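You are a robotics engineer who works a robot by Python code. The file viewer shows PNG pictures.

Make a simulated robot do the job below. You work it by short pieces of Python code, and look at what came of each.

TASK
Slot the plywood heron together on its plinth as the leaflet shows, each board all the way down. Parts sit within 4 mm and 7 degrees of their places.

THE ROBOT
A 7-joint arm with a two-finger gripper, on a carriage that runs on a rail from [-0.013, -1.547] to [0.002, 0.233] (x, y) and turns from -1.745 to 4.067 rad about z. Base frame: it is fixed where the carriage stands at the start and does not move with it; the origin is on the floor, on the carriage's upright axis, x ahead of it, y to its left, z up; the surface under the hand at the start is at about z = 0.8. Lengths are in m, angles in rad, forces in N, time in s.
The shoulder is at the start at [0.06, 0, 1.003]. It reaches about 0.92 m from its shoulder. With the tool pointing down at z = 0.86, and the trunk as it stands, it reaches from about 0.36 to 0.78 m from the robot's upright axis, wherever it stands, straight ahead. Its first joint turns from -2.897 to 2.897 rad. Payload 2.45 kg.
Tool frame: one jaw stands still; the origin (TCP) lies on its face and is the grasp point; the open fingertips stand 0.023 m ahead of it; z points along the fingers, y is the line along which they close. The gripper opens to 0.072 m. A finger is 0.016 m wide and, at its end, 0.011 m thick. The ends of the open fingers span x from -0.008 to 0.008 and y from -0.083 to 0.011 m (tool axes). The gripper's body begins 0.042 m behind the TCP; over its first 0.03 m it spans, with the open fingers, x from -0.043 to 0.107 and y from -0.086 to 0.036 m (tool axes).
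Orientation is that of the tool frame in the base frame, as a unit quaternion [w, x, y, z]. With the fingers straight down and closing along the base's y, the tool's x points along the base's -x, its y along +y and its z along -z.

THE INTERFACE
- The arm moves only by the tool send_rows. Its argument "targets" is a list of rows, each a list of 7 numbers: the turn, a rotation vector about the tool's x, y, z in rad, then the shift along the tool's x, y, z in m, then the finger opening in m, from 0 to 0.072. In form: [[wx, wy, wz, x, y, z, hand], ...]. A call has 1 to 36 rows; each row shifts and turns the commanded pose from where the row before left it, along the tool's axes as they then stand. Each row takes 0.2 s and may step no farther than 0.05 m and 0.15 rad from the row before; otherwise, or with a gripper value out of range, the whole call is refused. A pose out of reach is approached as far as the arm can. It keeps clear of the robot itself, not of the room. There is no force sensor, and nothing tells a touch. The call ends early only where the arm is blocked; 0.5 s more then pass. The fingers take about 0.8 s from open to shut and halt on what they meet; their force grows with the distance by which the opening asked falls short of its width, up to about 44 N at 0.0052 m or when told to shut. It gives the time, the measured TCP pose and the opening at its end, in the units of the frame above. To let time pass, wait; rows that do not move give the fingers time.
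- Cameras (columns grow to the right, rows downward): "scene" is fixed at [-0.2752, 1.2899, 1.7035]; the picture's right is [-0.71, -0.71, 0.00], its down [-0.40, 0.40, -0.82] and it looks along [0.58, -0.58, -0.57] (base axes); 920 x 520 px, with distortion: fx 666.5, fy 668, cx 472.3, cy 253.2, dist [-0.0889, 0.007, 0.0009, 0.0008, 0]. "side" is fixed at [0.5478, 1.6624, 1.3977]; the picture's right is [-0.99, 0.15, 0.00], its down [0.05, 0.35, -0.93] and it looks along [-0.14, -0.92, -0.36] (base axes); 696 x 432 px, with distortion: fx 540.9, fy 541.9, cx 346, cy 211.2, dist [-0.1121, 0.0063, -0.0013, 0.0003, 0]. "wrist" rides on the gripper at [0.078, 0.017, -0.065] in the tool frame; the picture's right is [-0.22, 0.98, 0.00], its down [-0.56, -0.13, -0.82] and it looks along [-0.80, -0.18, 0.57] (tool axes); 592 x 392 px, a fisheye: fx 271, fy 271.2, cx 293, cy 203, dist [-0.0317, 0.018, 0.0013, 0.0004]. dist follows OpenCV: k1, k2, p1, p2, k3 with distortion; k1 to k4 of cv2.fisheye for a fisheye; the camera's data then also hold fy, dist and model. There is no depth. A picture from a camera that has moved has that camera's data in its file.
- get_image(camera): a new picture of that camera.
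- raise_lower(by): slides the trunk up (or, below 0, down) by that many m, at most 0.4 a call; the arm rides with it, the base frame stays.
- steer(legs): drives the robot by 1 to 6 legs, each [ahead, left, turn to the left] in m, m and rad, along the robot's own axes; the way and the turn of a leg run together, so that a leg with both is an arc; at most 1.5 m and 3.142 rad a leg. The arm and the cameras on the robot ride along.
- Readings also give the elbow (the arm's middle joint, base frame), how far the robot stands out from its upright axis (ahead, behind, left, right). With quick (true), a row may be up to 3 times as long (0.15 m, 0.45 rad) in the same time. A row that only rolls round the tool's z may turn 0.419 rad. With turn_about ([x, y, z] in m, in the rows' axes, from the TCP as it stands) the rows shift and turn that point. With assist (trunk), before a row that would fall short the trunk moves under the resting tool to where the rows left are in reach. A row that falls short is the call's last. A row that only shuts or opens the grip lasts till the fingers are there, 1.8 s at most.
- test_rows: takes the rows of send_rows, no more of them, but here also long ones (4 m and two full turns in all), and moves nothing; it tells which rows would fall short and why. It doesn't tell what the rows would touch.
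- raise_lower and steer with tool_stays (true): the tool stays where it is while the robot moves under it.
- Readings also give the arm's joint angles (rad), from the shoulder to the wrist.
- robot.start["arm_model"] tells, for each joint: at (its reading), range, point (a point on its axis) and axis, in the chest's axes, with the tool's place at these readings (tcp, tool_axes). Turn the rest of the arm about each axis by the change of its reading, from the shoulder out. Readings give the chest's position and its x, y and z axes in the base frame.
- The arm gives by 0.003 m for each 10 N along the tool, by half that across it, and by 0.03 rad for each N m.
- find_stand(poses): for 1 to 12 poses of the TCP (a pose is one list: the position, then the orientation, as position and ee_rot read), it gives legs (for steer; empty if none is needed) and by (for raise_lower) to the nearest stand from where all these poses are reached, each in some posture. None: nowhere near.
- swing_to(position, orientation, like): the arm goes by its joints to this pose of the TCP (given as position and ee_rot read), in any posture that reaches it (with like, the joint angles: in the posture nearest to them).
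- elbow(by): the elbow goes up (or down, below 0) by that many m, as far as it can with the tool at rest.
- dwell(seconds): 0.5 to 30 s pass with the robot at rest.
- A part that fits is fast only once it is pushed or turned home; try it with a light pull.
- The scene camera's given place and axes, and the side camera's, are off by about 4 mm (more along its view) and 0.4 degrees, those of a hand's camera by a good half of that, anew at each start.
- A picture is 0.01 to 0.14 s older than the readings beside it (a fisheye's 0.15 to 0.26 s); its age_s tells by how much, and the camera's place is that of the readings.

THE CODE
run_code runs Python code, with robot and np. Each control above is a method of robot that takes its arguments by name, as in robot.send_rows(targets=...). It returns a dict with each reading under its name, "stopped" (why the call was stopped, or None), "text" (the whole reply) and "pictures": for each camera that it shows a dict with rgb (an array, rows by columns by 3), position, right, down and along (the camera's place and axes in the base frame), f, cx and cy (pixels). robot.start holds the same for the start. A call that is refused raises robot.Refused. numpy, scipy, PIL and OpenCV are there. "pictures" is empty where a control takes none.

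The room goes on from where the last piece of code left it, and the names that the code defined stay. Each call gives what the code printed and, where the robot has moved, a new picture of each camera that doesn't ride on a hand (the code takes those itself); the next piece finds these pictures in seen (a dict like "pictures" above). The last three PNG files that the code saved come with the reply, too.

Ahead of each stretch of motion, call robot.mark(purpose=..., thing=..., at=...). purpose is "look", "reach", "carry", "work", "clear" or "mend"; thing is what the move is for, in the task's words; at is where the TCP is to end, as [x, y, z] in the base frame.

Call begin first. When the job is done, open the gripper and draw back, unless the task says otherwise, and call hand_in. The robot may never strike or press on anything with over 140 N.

Request:
begin()

```text
The code runs in /workdir/runs/start0.
time: 0.0
position: [0.4707, -0.0097, 1.0852]
ee_rot: [0.0, 0.0, 1.0, 0.001]
finger_gap: 0.072
joint angles: [-0.269, 0.19, -0.337, 1.911, -0.269, 1.236, -0.44]
elbow: [0.1739, 0.0185, 1.3952]
trunk travel left (down, up): [-0.486, 0.104]
robot x, y, heading: [-0.003, -0.0023, 0.002]
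stands out: [0.53, 0.228, 0.444, 1.758]
chest position: [-0.0002, 0.0005, 1.0031]
chest axes: [[1.0, 0.0, 0.0], [0.0, 1.0, 0.0], [0.0, 0.0, 1.0]]
at 0 s; pictures: scene, side
```

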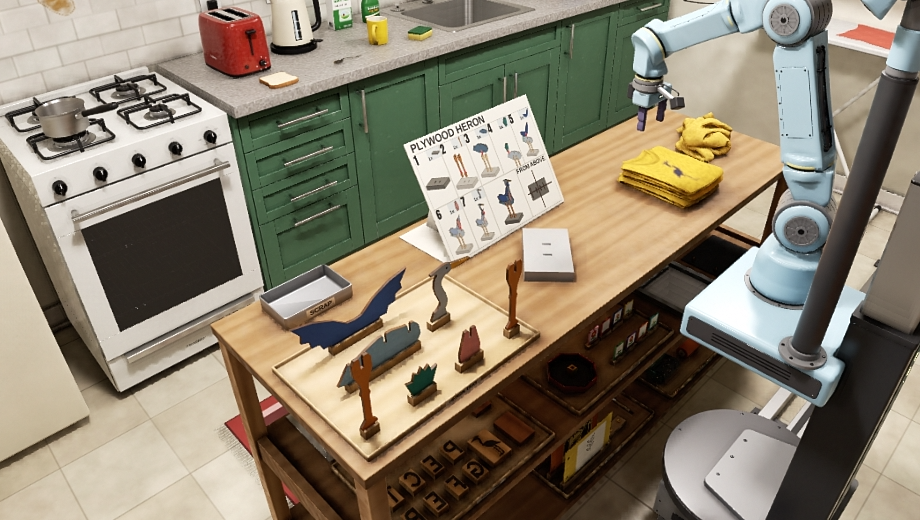

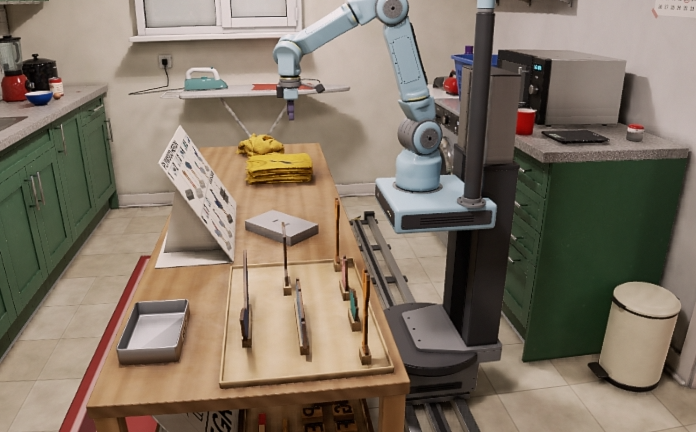

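```python
import numpy as np, cv2, json
from PIL import Image
print(robot.start.keys())
for k,v in robot.start.items():
    if k not in('pictures',): print(k, v)
P=robot.start['pictures']
for k,v in P.items(): print(k,{a:b for a,b in v.items() if a!='rgb'})
w=robot.get_image(camera='wrist')
print(w['text'])
W=w['pictures']['wrist']
print({a:b for a,b in W.items() if a!='rgb'})
Image.fromarray(W['rgb']).resize((1184,784),Image.LANCZOS).save('w0.png')
s=P['scene']['rgb']
Image.fromarray(s[85:275,390:580]).resize((1140,1140),Image.LANCZOS).save('leaf.png')
Image.fromarray(s[220:470,250:590]).resize((1360,1000),Image.LANCZOS).save('tray.png')
```

```text
dict_keys(['stopped', 'text', 'time', 'position', 'ee_rot', 'finger_gap', 'joint angles', 'elbow', 'trunk travel left (down, up)', 'robot x, y, heading', 'stands out', 'chest position', 'chest axes', 'pictures', 'arm_model'])
stopped None
text time: 0.0
position: [0.4707, -0.0097, 1.0852]
ee_rot: [0.0, 0.0, 1.0, 0.001]
finger_gap: 0.072
joint angles: [-0.269, 0.19, -0.337, 1.911, -0.269, 1.236, -0.44]
elbow: [0.1739, 0.0185, 1.3952]
trunk travel left (down, up): [-0.486, 0.104]
robot x, y, heading: [-0.003, -0.0023, 0.002]
stands out: [0.53, 0.228, 0.444, 1.758]
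chest position: [-0.0002, 0.0005, 1.0031]
chest axes: [[1.0, 0.0, 0.0], [0.0, 1.0, 0.0], [0.0, 0.0, 1.0]]
time 0.0
position [0.4707, -0.0097, 1.0852]
ee_rot [0.0, 0.0, 1.0, 0.001]
finger_gap 0.072
joint angles [-0.269, 0.19, -0.337, 1.911, -0.269, 1.236, -0.44]
elbow [0.1739, 0.0185, 1.3952]
trunk travel left (down, up) [-0.486, 0.104]
robot x, y, heading [-0.003, -0.0023, 0.002]
stands out [0.53, 0.228, 0.444, 1.758]
chest position [-0.0002, 0.0005, 1.0031]
chest axes [[1.0, 0.0, 0.0], [0.0, 1.0, 0.0], [0.0, 0.0, 1.0]]
arm_model {'at': [-0.26791, 0.19007, -0.33598, 1.91148, -0.26965, 1.23639, -0.44], 'range': [[-2.86234, 2.86234], [-1.46608, 2.05949], [-2.56563, 2.56563], [0.03491, 2.56563], [-2.86234, 2.86234], [-2.86234, 2.86234], [-3.00197, 3.00197]], 'point': [[0.06, 0.0, -0.1684], [0.06, 0.0, 0.0], [0.0822, 0.0061, 0.1196], [0.1715, 0.0175, 0.3917], [0.2803, 0.0096, 0.3734], [0.4707, -0.0092, 0.264], [0.4707, -0.0091, 0.194]], 'axis': [[0.0, 0.0, -1.0], [-0.2648, 0.9643, 0.0], [0.1822, 0.05, 0.982], [0.0623, 0.9961, -0.0623], [0.864, -0.0851, -0.4963], [0.3689, 0.7836, -0.4999], [0.0, 0.0003, -1.0]], 'slides': [False, False, False, False, False, False, False], 'tcp': [0.4707, -0.0091, 0.0824], 'tool_axes': [[-1.0, 0.0001, 0.0], [0.0001, 1.0, 0.0003], [0.0, 0.0003, -1.0]]}
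scene {'position': array([-0.2752,  1.2899,  1.7035]), 'right': array([-0.7067, -0.7075,  0.    ]), 'down': array([-0.4022,  0.4018, -0.8227]), 'along': array([ 0.582 , -0.5814, -0.5685]), 'f': 666.5, 'cx': 472.3, 'cy': 253.2, 'fy': 668.0, 'dist': array([-0.0889,  0.007 ,  0.0009,  0.0008,  0.    ]), 'model': 'radial', 'age_s': 0.028}
wrist {'position': array([0.3924, 0.0079, 1.1505]), 'right': array([2.177e-01, 9.760e-01, 2.000e-04]), 'down': array([ 0.5595, -0.125 ,  0.8193]), 'along': array([ 0.7997, -0.1783, -0.5734]), 'f': 271.0, 'cx': 293.0, 'cy': 203.0, 'fy': 271.2, 'dist': array([-0.0317,  0.018 ,  0.0013,  0.0004]), 'model': 'fisheye', 'age_s': 0.233}
side {'position': array([0.5478, 1.6624, 1.3977]), 'right': array([-0.9891,  0.1476,  0.    ]), 'down': array([ 0.0529,  0.3546, -0.9335]), 'along': array([-0.1378, -0.9233, -0.3585]), 'f': 540.9, 'cx': 346.0, 'cy': 211.2, 'fy': 541.9, 'dist': array([-0.1121,  0.0063, -0.0013,  0.0003,  0.    ]), 'model': 'radial', 'age_s': 0.032}
taken
{'position': array([0.3924, 0.0079, 1.1505]), 'right': array([2.177e-01, 9.760e-01, 2.000e-04]), 'down': array([ 0.5595, -0.125 ,  0.8193]), 'along': array([ 0.7997, -0.1783, -0.5734]), 'f': 271.0, 'cx': 293.0, 'cy': 203.0, 'fy': 271.2, 'dist': array([-0.0317,  0.018 ,  0.0013,  0.0004]), 'model': 'fisheye', 'age_s': 0.233}
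at 0 s; pictures: w0.png, leaf.png, tray.png
```

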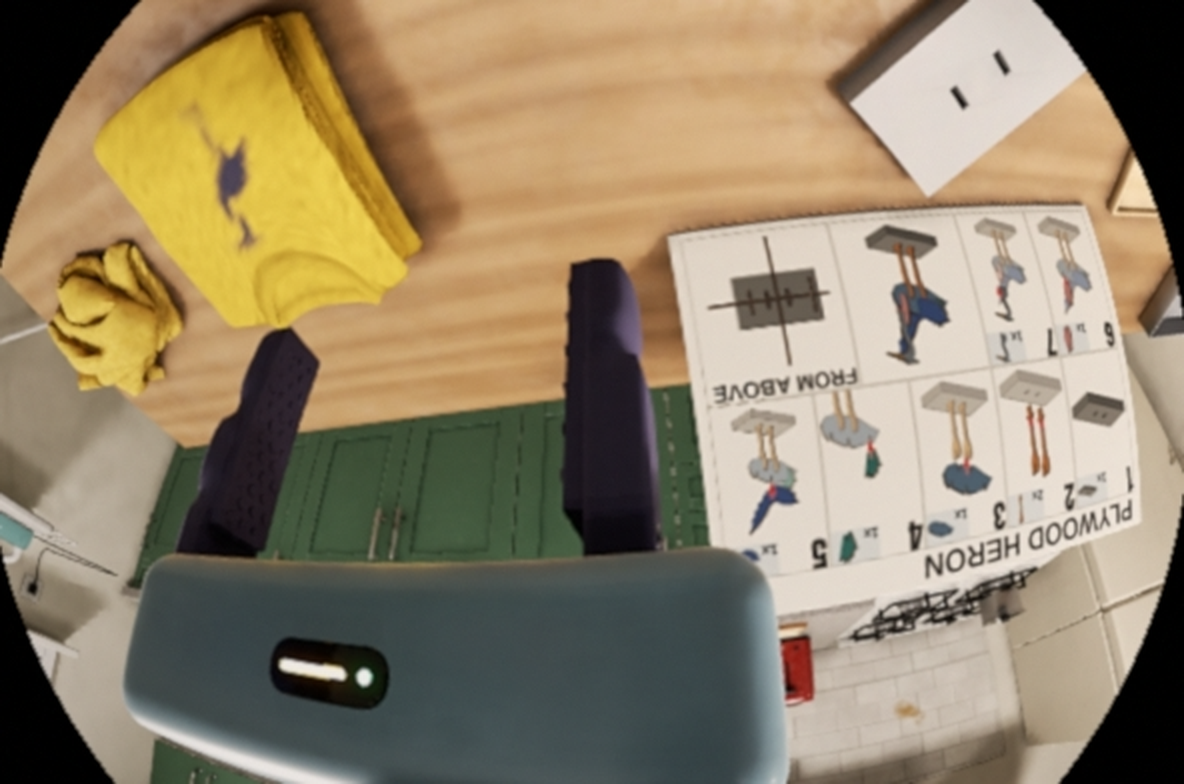

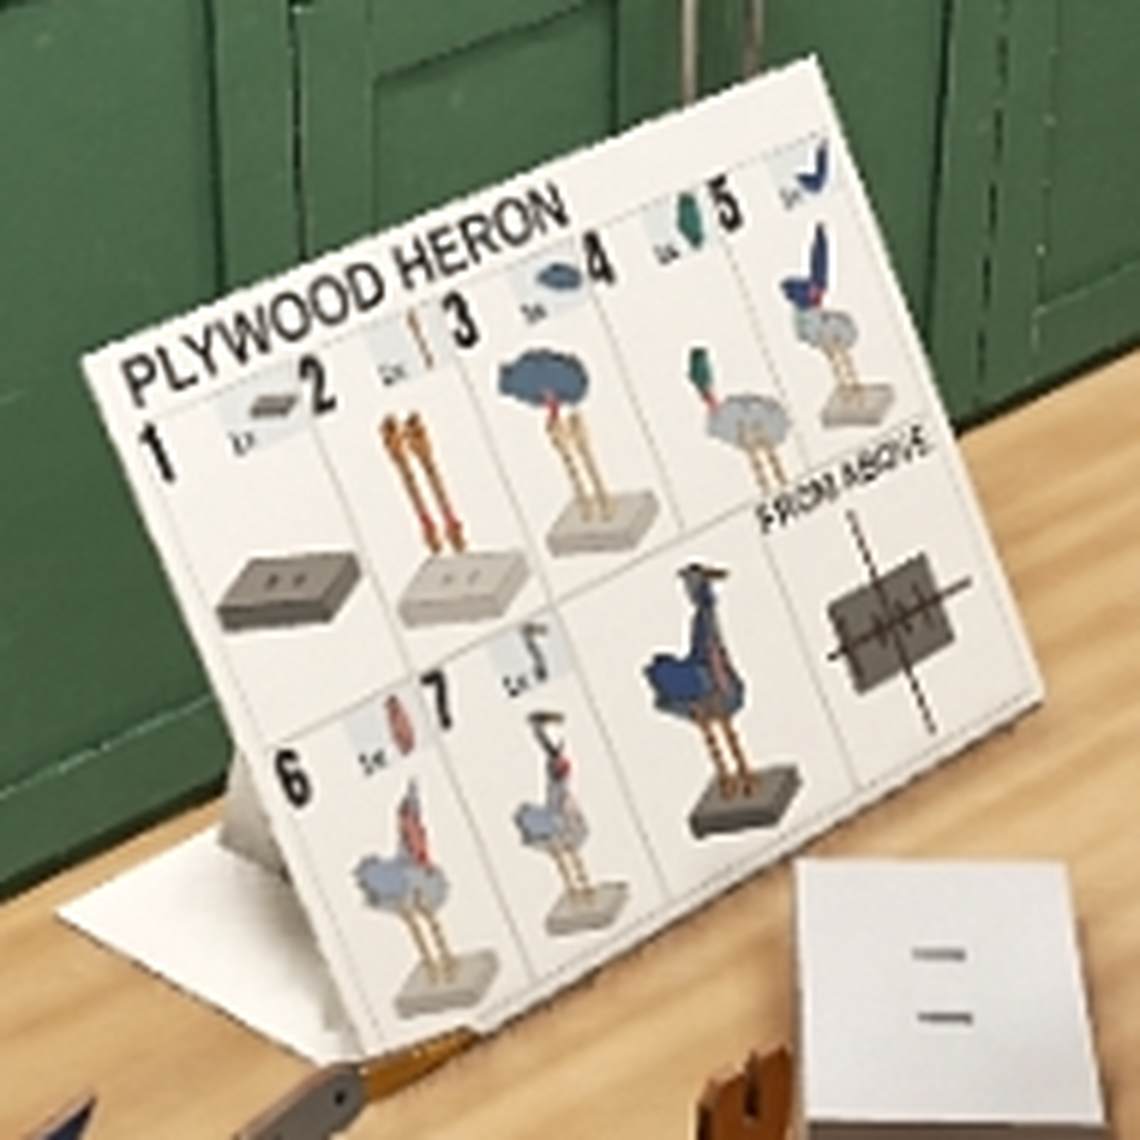

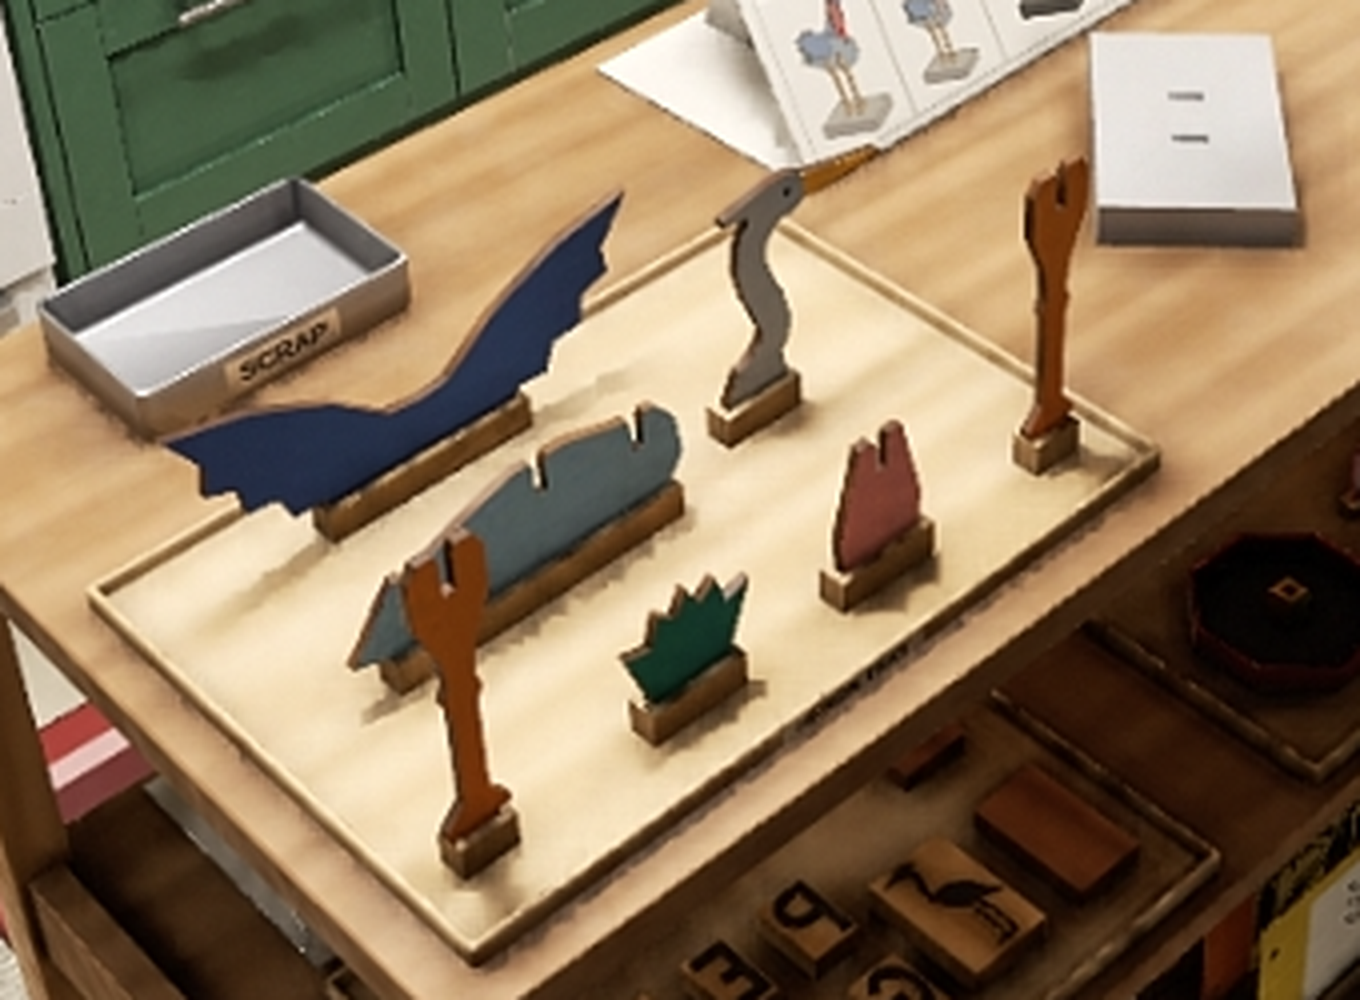

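```python
from scipy.spatial.transform import Rotation as Rot
from scipy.optimize import least_squares
def camR(c):
    M=np.stack([c['right'],c['down'],c['along']],1).astype(float)
    u,s,vt=np.linalg.svd(M); return u@vt
def proj(c,X):
    X=np.atleast_2d(np.asarray(X,float)); p=(X-c['position'])@camR(c)
    d=c['dist']
    if c['model']=='fisheye':
        r=np.hypot(p[:,0],p[:,1]); th=np.arctan2(r,p[:,2])
        td=th*(1+d[0]*th**2+d[1]*th**4+d[2]*th**6+d[3]*th**8)
        s=td/np.maximum(r,1e-12); x=p[:,0]*s; y=p[:,1]*s
    else:
        a=p[:,0]/p[:,2]; b=p[:,1]/p[:,2]; r2=a*a+b*b
        k=1+d[0]*r2+d[1]*r2**2+d[4]*r2**3
        x=a*k+2*d[2]*a*b+d[3]*(r2+2*a*a); y=b*k+d[2]*(r2+2*b*b)+2*d[3]*a*b
    return np.stack([c['f']*x+c['cx'],c['fy']*y+c['cy']],1)
def ray(c,uv):
    uv=np.atleast_2d(np.asarray(uv,float)); d=c['dist']
    x=(uv[:,0]-c['cx'])/c['f']; y=(uv[:,1]-c['cy'])/c['fy']
    if c['model']=='fisheye':
        td=np.hypot(x,y); th=td.copy()
        for i in range(30):
            th=td/(1+d[0]*th**2+d[1]*th**4+d[2]*th**6+d[3]*th**8)
        s=np.sin(th)/np.maximum(td,1e-12); v=np.stack([x*s,y*s,np.cos(th)],1)
    else:
        a=x.copy();b=y.copy()
        for i in range(30):
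            r2=a*a+b*b; k=1+d[0]*r2+d[1]*r2**2+d[4]*r2**3
            a,b=(x-2*d[2]*a*b-d[3]*(r2+2*a*a))/k,(y-d[2]*(r2+2*b*b)-2*d[3]*a*b)/k
        v=np.stack([a,b,np.ones_like(a)],1); v/=np.linalg.norm(v,axis=1)[:,None]
    return v@camR(c).T
def onplane(c,uv,p0,n):
    v=ray(c,uv); n=np.asarray(n,float); t=((np.asarray(p0)-c['position'])@n)/(v@n)
    return c['position']+v*t[:,None]
def onz(c,uv,z): return onplane(c,uv,[0,0,z],[0,0,1])
def tri(obs):
    A=np.zeros((3,3));b=np.zeros(3)
    for c,uv in obs:
        v=ray(c,uv)[0]; M=np.eye(3)-np.outer(v,v); A+=M;b+=M@c['position']
    X=np.linalg.solve(A,b)
    return X,[np.round(proj(c,X)[0]-np.asarray(uv),1).tolist() for c,uv in obs]
def crop(c,x0,y0,x1,y1,k,name,pts=None,grid=10,lines=None,gamma=1.0):
    im=c['rgb'] if isinstance(c,dict) else c
    sub=im[y0:y1,x0:x1]
    if gamma!=1: sub=(255*(sub/255.)**gamma).astype(np.uint8)
    o=np.array(Image.fromarray(sub).resize(((x1-x0)*k,(y1-y0)*k),Image.BICUBIC))
    f=lambda p:(int(round((p[0]-x0+.5)*k-.5)),int(round((p[1]-y0+.5)*k-.5)))
    if grid:
        for x in range(-(-x0//grid)*grid,x1,grid):
            X=f((x,y0))[0]; cv2.line(o,(X,0),(X,8),(255,255,0),1); cv2.putText(o,str(x),(X-12,20),0,.38,(255,0,255),1)
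            for y in range(-(-y0//grid)*grid,y1,grid): cv2.circle(o,f((x,y)),1,(0,255,255),-1)
        for y in range(-(-y0//grid)*grid,y1,grid):
            Y=f((x0,y))[1]; cv2.line(o,(0,Y),(8,Y),(255,255,0),1); cv2.putText(o,str(y),(10,Y+4),0,.38,(255,0,255),1)
    if pts is not None:
        for p in pts: cv2.drawMarker(o,f(p),(255,0,0),cv2.MARKER_CROSS,9,1)
    if lines is not None:
        for L in lines: cv2.polylines(o,[np.array([f(p) for p in L],np.int32)],False,(0,255,0),1,cv2.LINE_AA)
    if name: Image.fromarray(o).save(name)
    return o
S0=P['scene'];D0=P['side'];W0=W
crop(D0,210,185,400,395,6,'a.png')
Image.fromarray(W['rgb'][95:310,325:580][::-1,::-1]).resize((1275,1075),Image.LANCZOS).save('b.png')
crop(S0,490,215,590,345,9,'c.png')
```

```text
at 0 s; pictures: a.png, b.png, c.png
```

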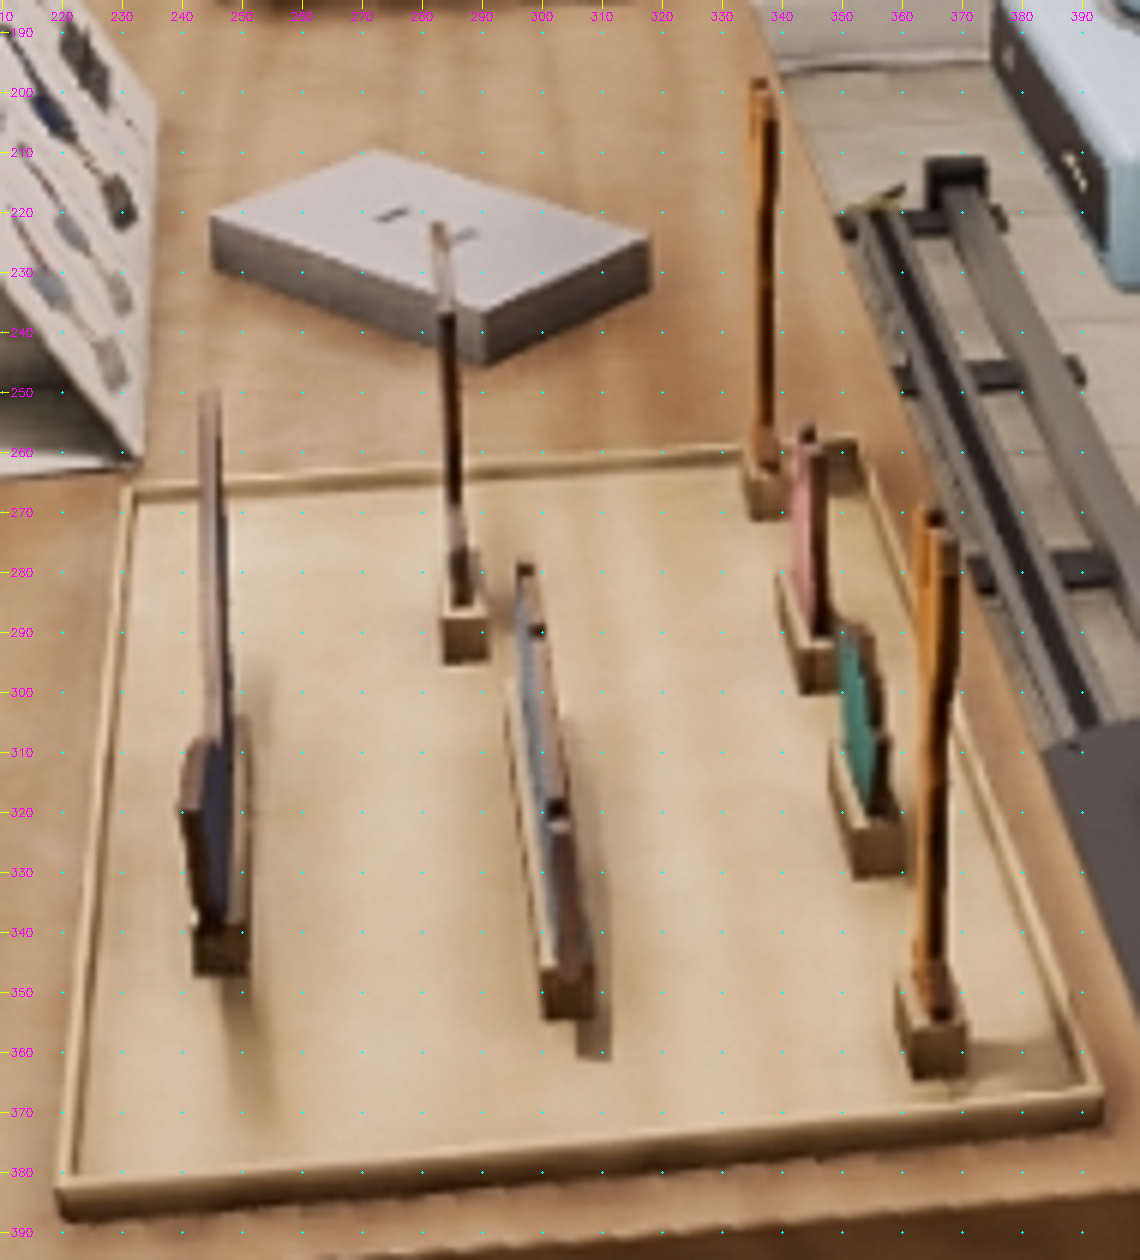

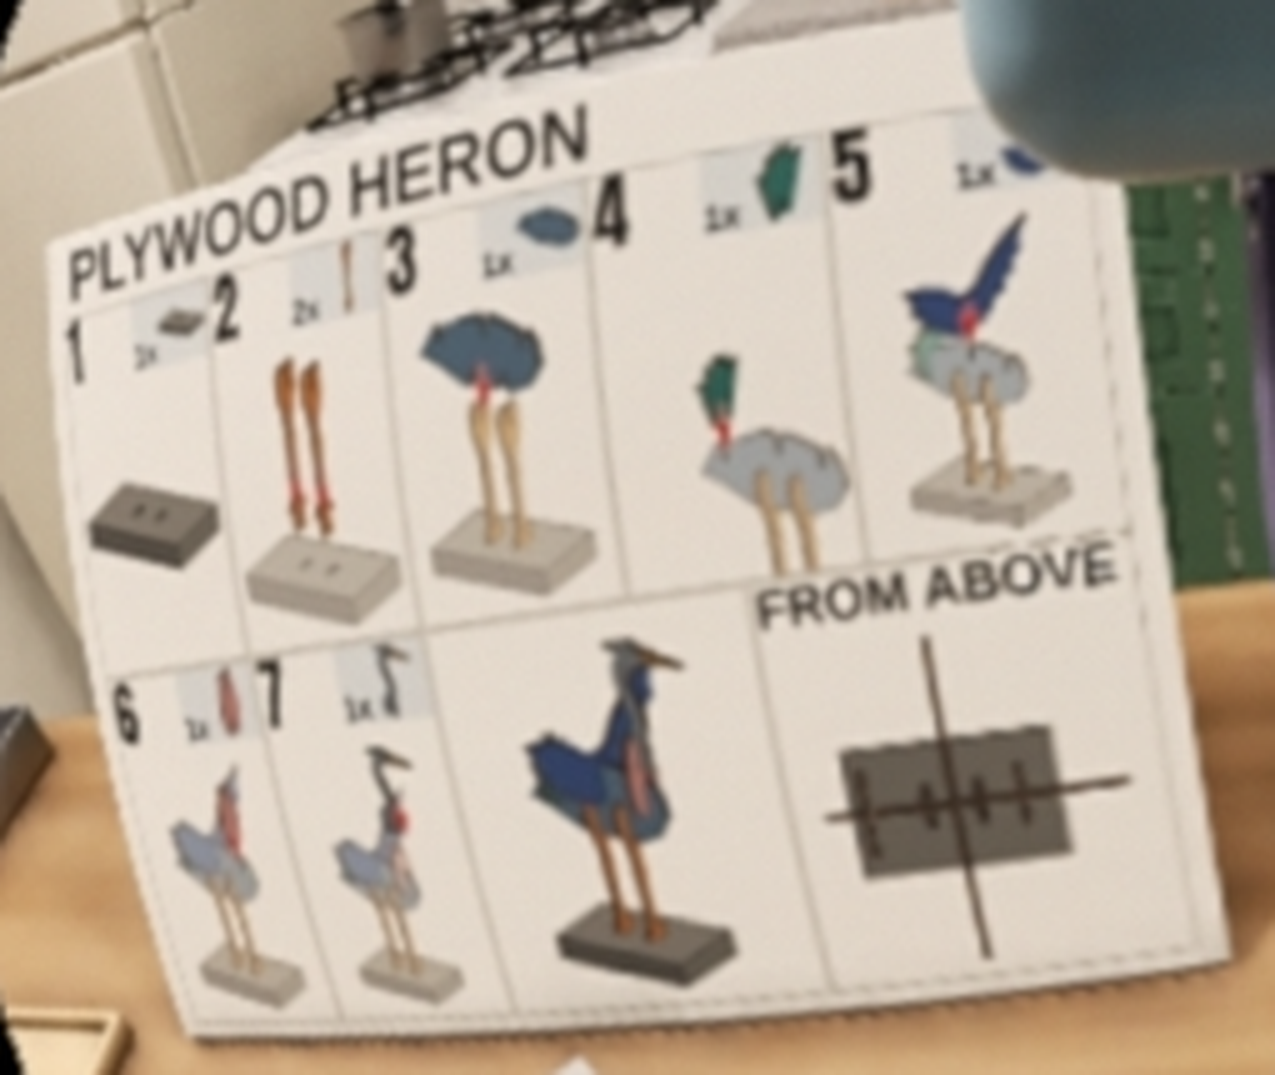

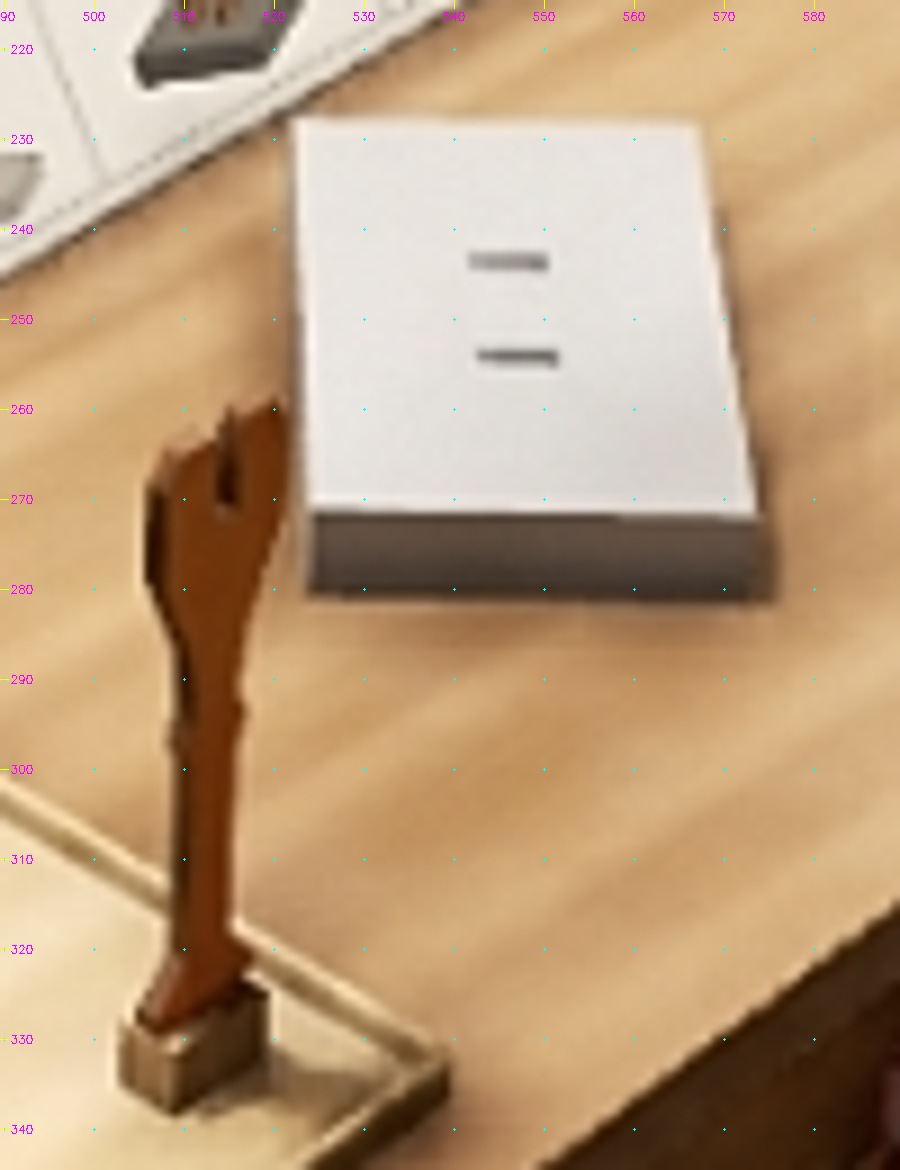

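```python
crop(W0,410,0,560,110,8,'a.png')
crop(S0,325,315,445,450,9,'b.png',gamma=.8)
crop(S0,390,245,510,410,8,'c.png',gamma=.8)
for n,a,b in [('A',(522.2,227.7),(244.8,220.5)),('B',(566.9,228.3),(272,209.5)),('C',(573.7,271.9),(318.2,224.3)),('D',(523.9,270.9),(290.5,236.2)),('s1',(546.1,243.6),(275,220.3)),('s2',(547,254.1),(286,224)),('Dbot',(523.9,280.8),(290.5,245.5))]:
    X,e=tri([(S0,a),(D0,b)]);print(n,X.round(4),e)
```

```text
A [0.6211 0.221  0.8233] [[-0.1, -1.2], [0.5, 0.9]]
B [0.5424 0.1434 0.8226] [[-0.1, -1.4], [0.6, 1.0]]
C [0.4177 0.2764 0.8223] [[-0.1, -1.3], [0.5, 0.9]]
D [0.4983 0.3541 0.8244] [[-0.1, -1.6], [0.7, 1.1]]
s1 [0.5357 0.2316 0.8225] [[-0.1, -1.6], [0.7, 1.1]]
s2 [0.506  0.264  0.8226] [[-0.1, -1.6], [0.7, 1.2]]
Dbot [0.4989 0.3515 0.7959] [[-0.1, -1.8], [0.8, 1.3]]
at 0 s; pictures: a.png, b.png, c.png
```

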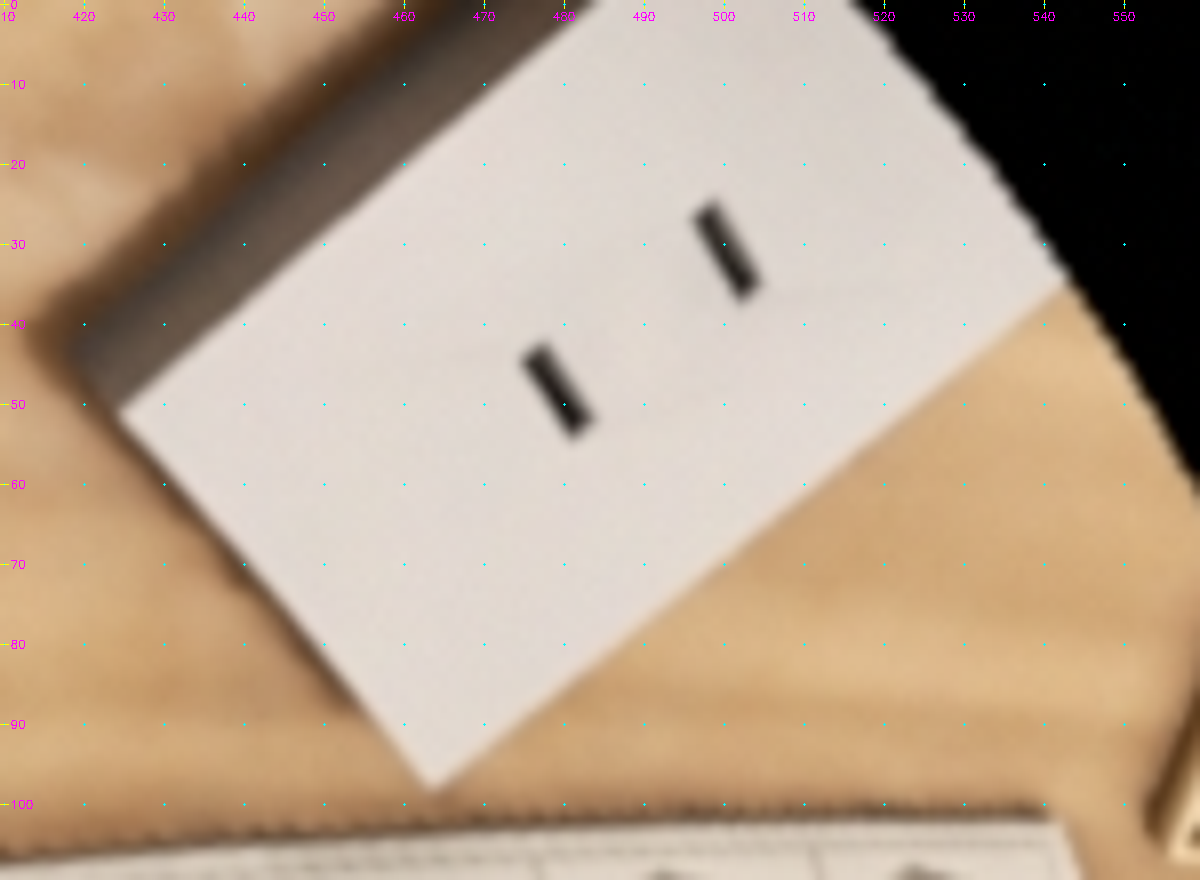

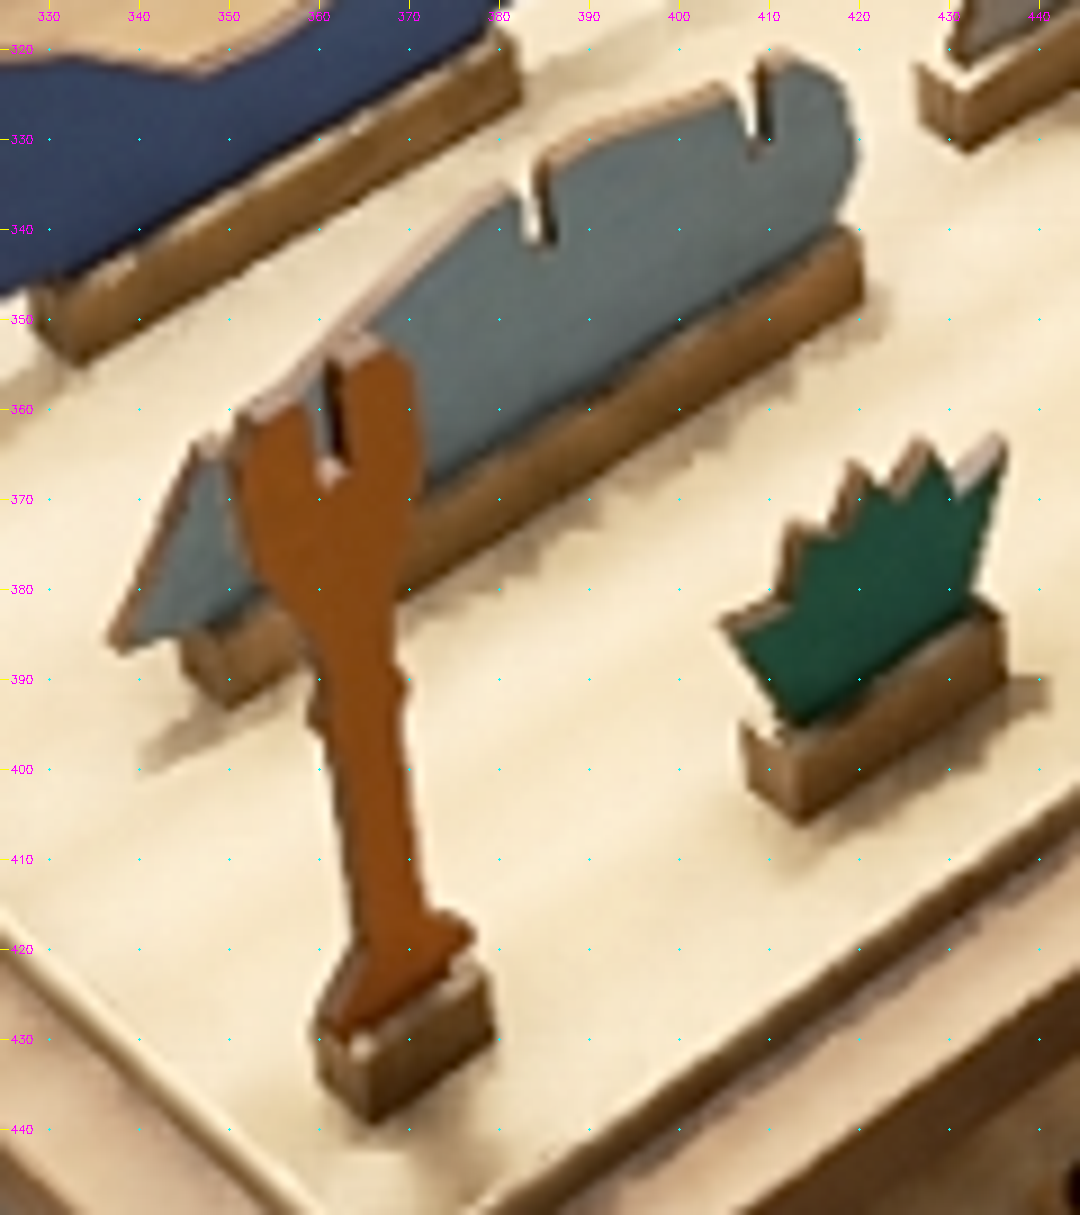

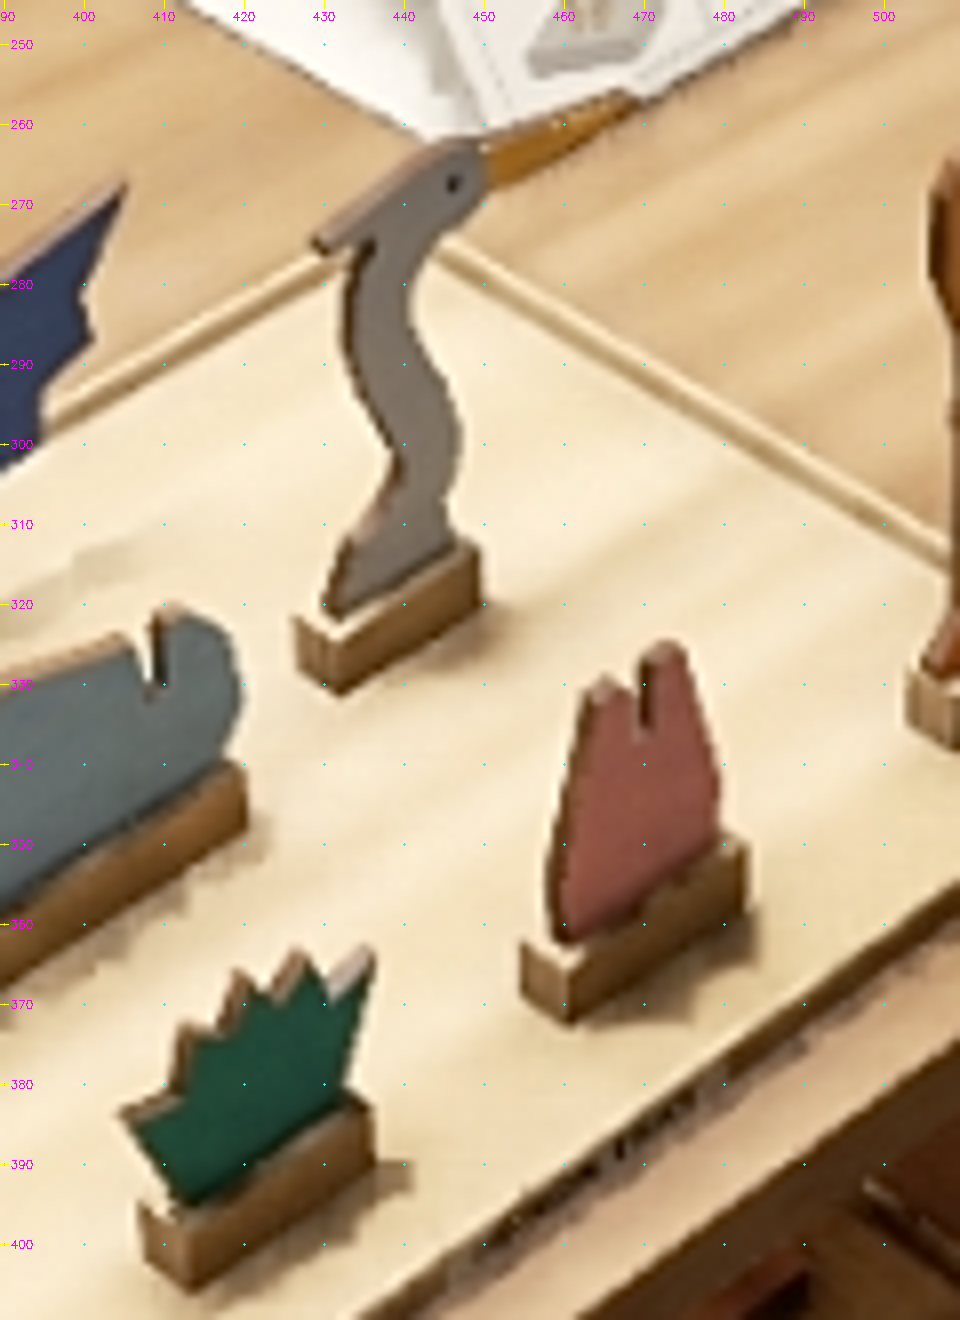

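```python
H={}
for n,a,b in [('leg1',(509,338.3),(340.5,271.2)),('leg2',(366,439.5),(370.3,364.3)),('tail',(413.7,406),(360,330.8)),('breast',(460.7,372.5),(350.3,299.8)),('neck',(432,331.3),(290.8,294.7)),('body',(350,393.5),(308.3,354)),('wings',(333,355.3),(251,346.8))]:
    X,e=tri([(S0,a),(D0,b)]);print(n,X.round(4),e);H[n]=X
for n,a in [('leg1',(519.3,332.5)),('leg2',(379.5,430)),('tail',(436.5,390.3)),('breast',(483,357.5)),('neck',(449.7,320.3)),('body',(420.7,348)),('wings',(382.6,326))]:
    X=onz(S0,a,H[n][2])[0]; d=X-H[n]; print(n,X.round(4),np.linalg.norm(d).round(4),np.degrees(np.arctan2(d[1],d[0])).round(1))
for n,a,b in [('s1',(546.1,243.6),(479.2,48.3)),('s2',(547,254.1),(500.3,30.8)),('A',(522.2,227.7),(463.5,98.8)),('B',(566.9,228.3),(424.2,51))]:
    X,e=tri([(S0,a),(W0,b)]);print(n,X.round(4),e)
def rect(c,p0,ex,ey,xr,yr,res=0.0003,name=None,grid=0.01,gamma=1,draw=None):
    # picture of the plane p0+a*ex+b*ey; a to the right, b upward
    p0,ex,ey=map(lambda v:np.asarray(v,float),(p0,ex,ey))
    a=np.arange(xr[0],xr[1],res); b=np.arange(yr[1],yr[0],-res)
    A,B=np.meshgrid(a,b); X=p0+A[...,None]*ex+B[...,None]*ey
    uv=proj(c,X.reshape(-1,3)).reshape(*A.shape,2).astype(np.float32)
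    o=cv2.remap(c['rgb'],uv[...,0],uv[...,1],cv2.INTER_CUBIC)
    if gamma!=1:o=(255*(o/255.)**gamma).astype(np.uint8)
    f=lambda a_,b_:(int(round((a_-xr[0])/res)),int(round((yr[1]-b_)/res)))
    if grid:
        ga=np.arange(np.ceil(xr[0]/grid-1e-6),xr[1]/grid)*grid; gb=np.arange(np.ceil(yr[0]/grid-1e-6),yr[1]/grid)*grid
        for x in ga:
            cv2.putText(o,'%d'%round(x*1000),(f(x,0)[0]-10,12),0,.33,(255,0,255),1)
            for y in gb: cv2.circle(o,f(x,y),1,(0,255,255),-1)
        for y in gb: cv2.putText(o,'%d'%round(y*1000),(0,f(0,y)[1]+4),0,.33,(255,0,255),1)
    if draw is not None:
        for L in draw: cv2.polylines(o,[np.array([f(*p) for p in L],np.int32)],False,(0,255,0),1,cv2.LINE_AA)
    if name: Image.fromarray(o).save(name)
    return o
def hcat(L,name=None):
    h=max(i.shape[0] for i in L); o=np.hstack([np.pad(i,((0,h-i.shape[0]),(0,4),(0,0))) for i in L])
    if name: Image.fromarray(o).save(name)
    return o
def vcat(L,name=None):
    h=max(i.shape[1] for i in L); o=np.vstack([np.pad(i,((0,4),(0,h-i.shape[1]),(0,0))) for i in L])
    if name: Image.fromarray(o).save(name)
    return o
def face(n,yr,zr):
    return rect(S0,[H[n][0]+0.005,0,0],[0,-1,0],[0,0,1],(-H[n][1]+yr[0],-H[n][1]+yr[1]),zr,gamma=.8)
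hcat([face('leg1',(-.02,.06),(.79,1.0)),face('leg2',(-.02,.06),(.79,1.0)),face('tail',(-.03,.09),(.79,1)),face('breast',(-.02,.09),(.79,1))],'a.png')
hcat([face('body',(-.04,.2),(.79,1.0)),face('neck',(-.02,.13),(.79,1.0))],'b.png')
hcat([face('wings',(-.11,.25),(.79,.96))],'c.png')
```

```text
leg1 [0.3889 0.5217 0.799 ] [[-0.1, -1.7], [0.8, 1.2]]
leg2 [0.3864 0.8866 0.7995] [[0.2, -1.9], [1.1, 1.5]]
tail [0.3864 0.7783 0.7996] [[0.1, -1.7], [0.9, 1.2]]
breast [0.387  0.6597 0.8006] [[0.0, -1.7], [0.8, 1.2]]
neck [0.5129 0.6193 0.8007] [[-0.0, -1.5], [0.8, 1.2]]
body [0.4928 0.8415 0.8   ] [[0.1, -2.1], [1.2, 1.8]]
wings [0.5974 0.8054 0.8011] [[0.0, -1.7], [1.0, 1.5]]
leg1 [0.3823 0.4977 0.799 ] 0.0249 -105.4
leg2 [0.3834 0.8597 0.7995] 0.027 -96.3
tail [0.383  0.7258 0.7996] 0.0526 -93.8
breast [0.3824 0.6036 0.8006] 0.0563 -94.7
neck [0.5089 0.5732 0.8007] 0.0463 -95.0
body [0.4888 0.6713 0.8   ] 0.1703 -91.3
wings [0.5931 0.684  0.8011] 0.1215 -92.0
s1 [0.5349 0.2369 0.8243] [[-1.3, -1.2], [-0.9, -2.8]]
s2 [0.5049 0.2696 0.8244] [[-1.3, -1.1], [-0.9, -2.7]]
A [0.6221 0.2242 0.8253] [[-1.3, -1.6], [-0.8, -3.1]]
B [0.5411 0.1491 0.8244] [[-1.1, -0.9], [-0.9, -2.5]]
at 0 s; pictures: a.png, b.png, c.png
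```

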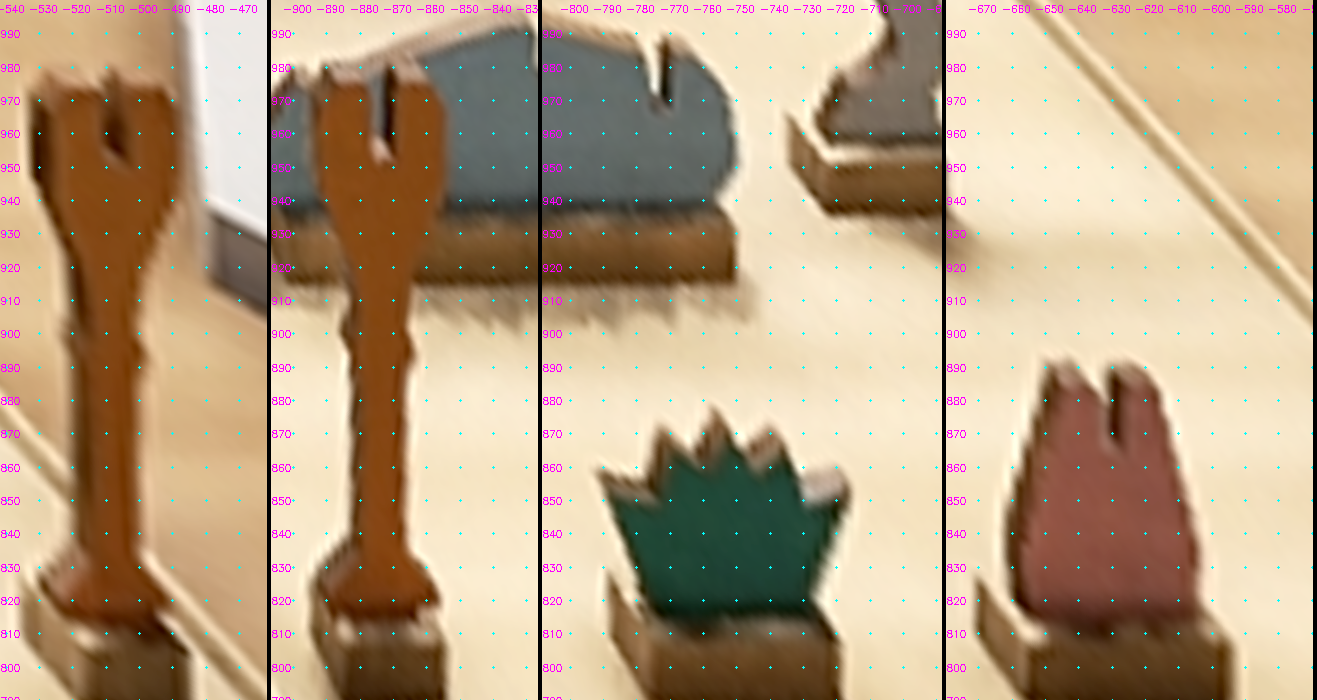

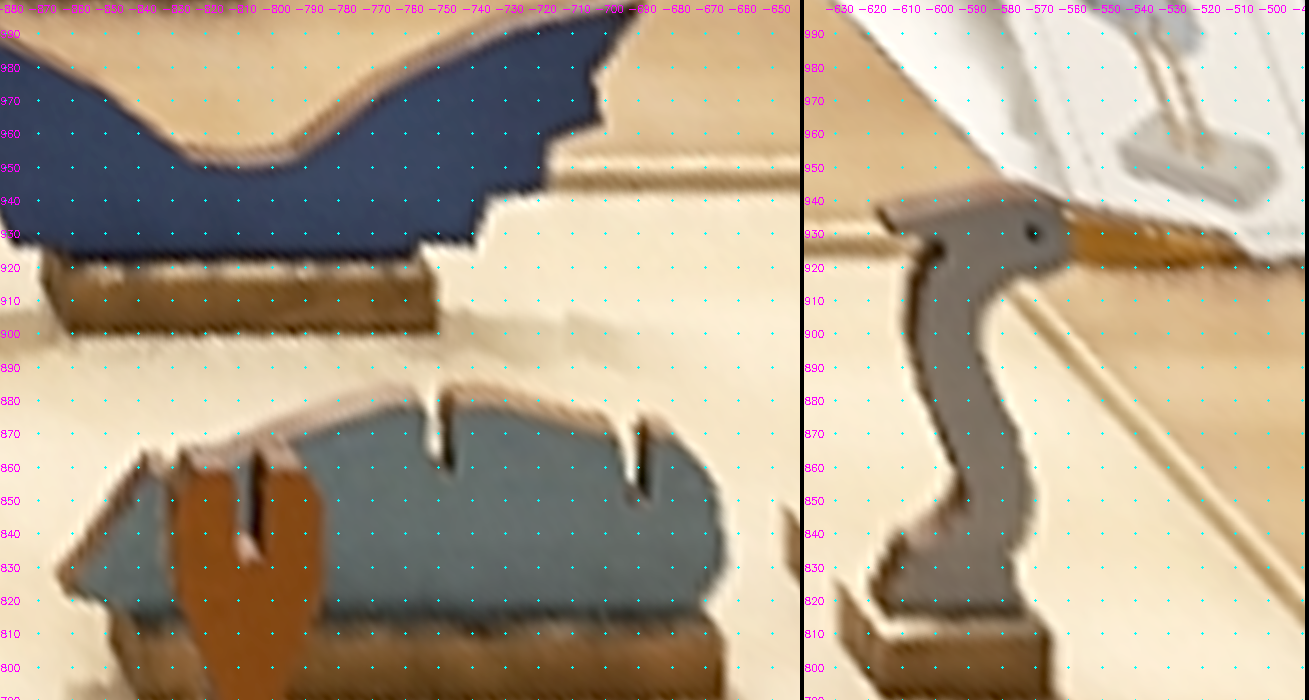

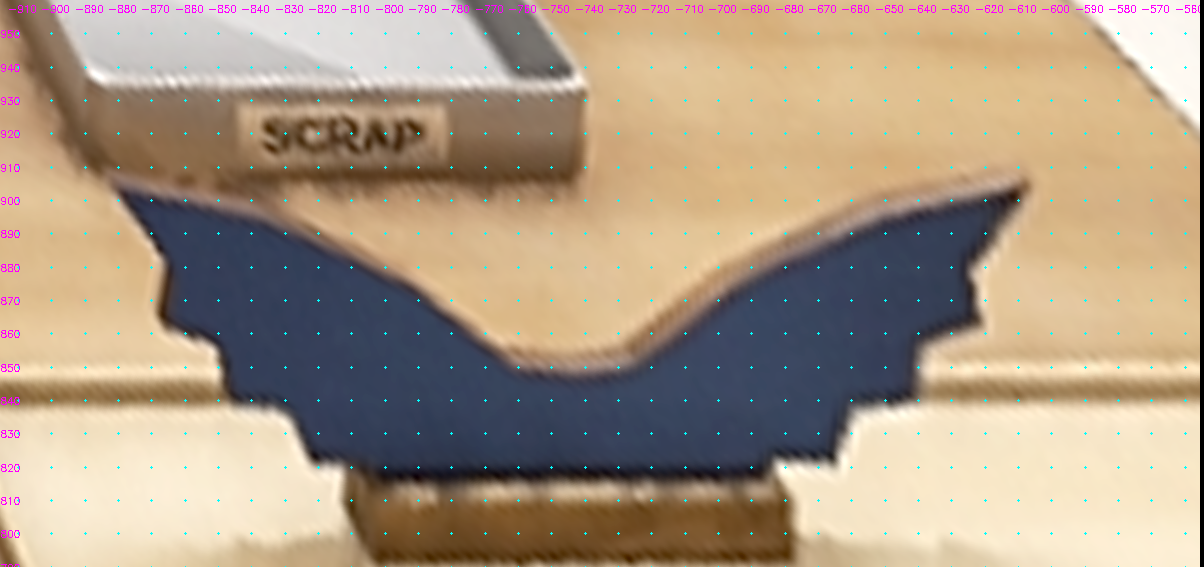

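```python
def Rtool(h,t=0):
    # h: heading in which the wrist camera looks (deg); t: tilt that lifts the camera side (deg)
    h=np.radians(h);t=np.radians(t)
    x=np.array([-np.cos(h),-np.sin(h),0]);z=np.array([0,0,-1.]);y=np.cross(z,x)
    return np.stack([x*np.cos(t)-z*np.sin(t),y,z*np.cos(t)+x*np.sin(t)],1)
def quat(R):
    q=Rot.from_matrix(R).as_quat(); return [q[3],q[0],q[1],q[2]]
def Rq(q): return Rot.from_quat([q[1],q[2],q[3],q[0]]).as_matrix()
def pose(p,R): return [float(v) for v in list(p)+quat(R)]
G={'leg1':(0.392,0.512,0.96),'leg2':(0.392,0.874,0.96),'body':(0.498,0.75,0.87),'tail':(0.392,0.754,0.865),'wings':(0.602,0.745,0.85),'breast':(0.392,0.632,0.88),'neck':(0.518,0.592,0.93)}
for h,t in [(90,0),(-90,0),(-90,12)]:
    for n,p in G.items():
        r=robot.find_stand(poses=[pose(p,Rtool(h,t)),pose(np.add(p,[0,0,.05]),Rtool(h,t))]); print(h,t,n,r['text'].replace('\n',' | '))
    r=robot.find_stand(poses=[pose(p,Rtool(h,t)) for p in G.values()]+[pose((.52,.25,1.0),Rtool(h-47,t)),pose((.56,.2,1.2),Rtool(h+43,t))]); print('ALL',r['text'])
crop(S0,660,200,920,520,4,'a.png',grid=20)
crop(D0,350,130,540,420,4,'b.png',grid=20)
```

```text
90 0 leg1 legs: [[0.0006, 0.0669, 0.0]] | by: 0.0
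90 0 leg2 legs: None | by: None
90 0 body legs: [[0.0019, 0.2304, 0.0], [0.0, 0.0, 0.262]] | by: 0.0
90 0 tail legs: [[0.0019, 0.2304, 0.0], [0.0, 0.0, 0.262]] | by: 0.0
90 0 wings legs: None | by: None
90 0 breast legs: [[0.0013, 0.1531, 0.0]] | by: 0.0
90 0 neck legs: [[0.0019, 0.2304, 0.0]] | by: 0.1
ALL legs: None
by: None
-90 0 leg1 legs: [[0.0006, 0.0669, 0.0]] | by: 0.0
-90 0 leg2 legs: None | by: None
-90 0 body legs: [[0.0019, 0.2304, 0.0], [0.0, 0.0, 0.262]] | by: 0.0
-90 0 tail legs: [[0.0019, 0.2304, 0.0], [0.0, 0.0, 0.262]] | by: 0.0
-90 0 wings legs: None | by: None
-90 0 breast legs: [[0.0013, 0.1531, 0.0]] | by: 0.0
-90 0 neck legs: [[0.0019, 0.2304, 0.0]] | by: 0.1
ALL legs: None
by: None
-90 12 leg1 legs: [] | by: 0.1
-90 12 leg2 legs: [[0.0019, 0.2304, 0.0], [0.0, 0.0, 0.524]] | by: 0.1
-90 12 body legs: [[0.0019, 0.2304, 0.0], [0.0, 0.0, 0.262]] | by: 0.0
-90 12 tail legs: [[0.0019, 0.2304, 0.0]] | by: 0.0
-90 12 wings legs: None | by: None
-90 12 breast legs: [[0.0012, 0.1419, 0.0]] | by: 0.0
-90 12 neck legs: [[0.0018, 0.2169, 0.0]] | by: 0.0
ALL legs: None
by: None
at 0 s; pictures: scene, side, a.png, b.png
```

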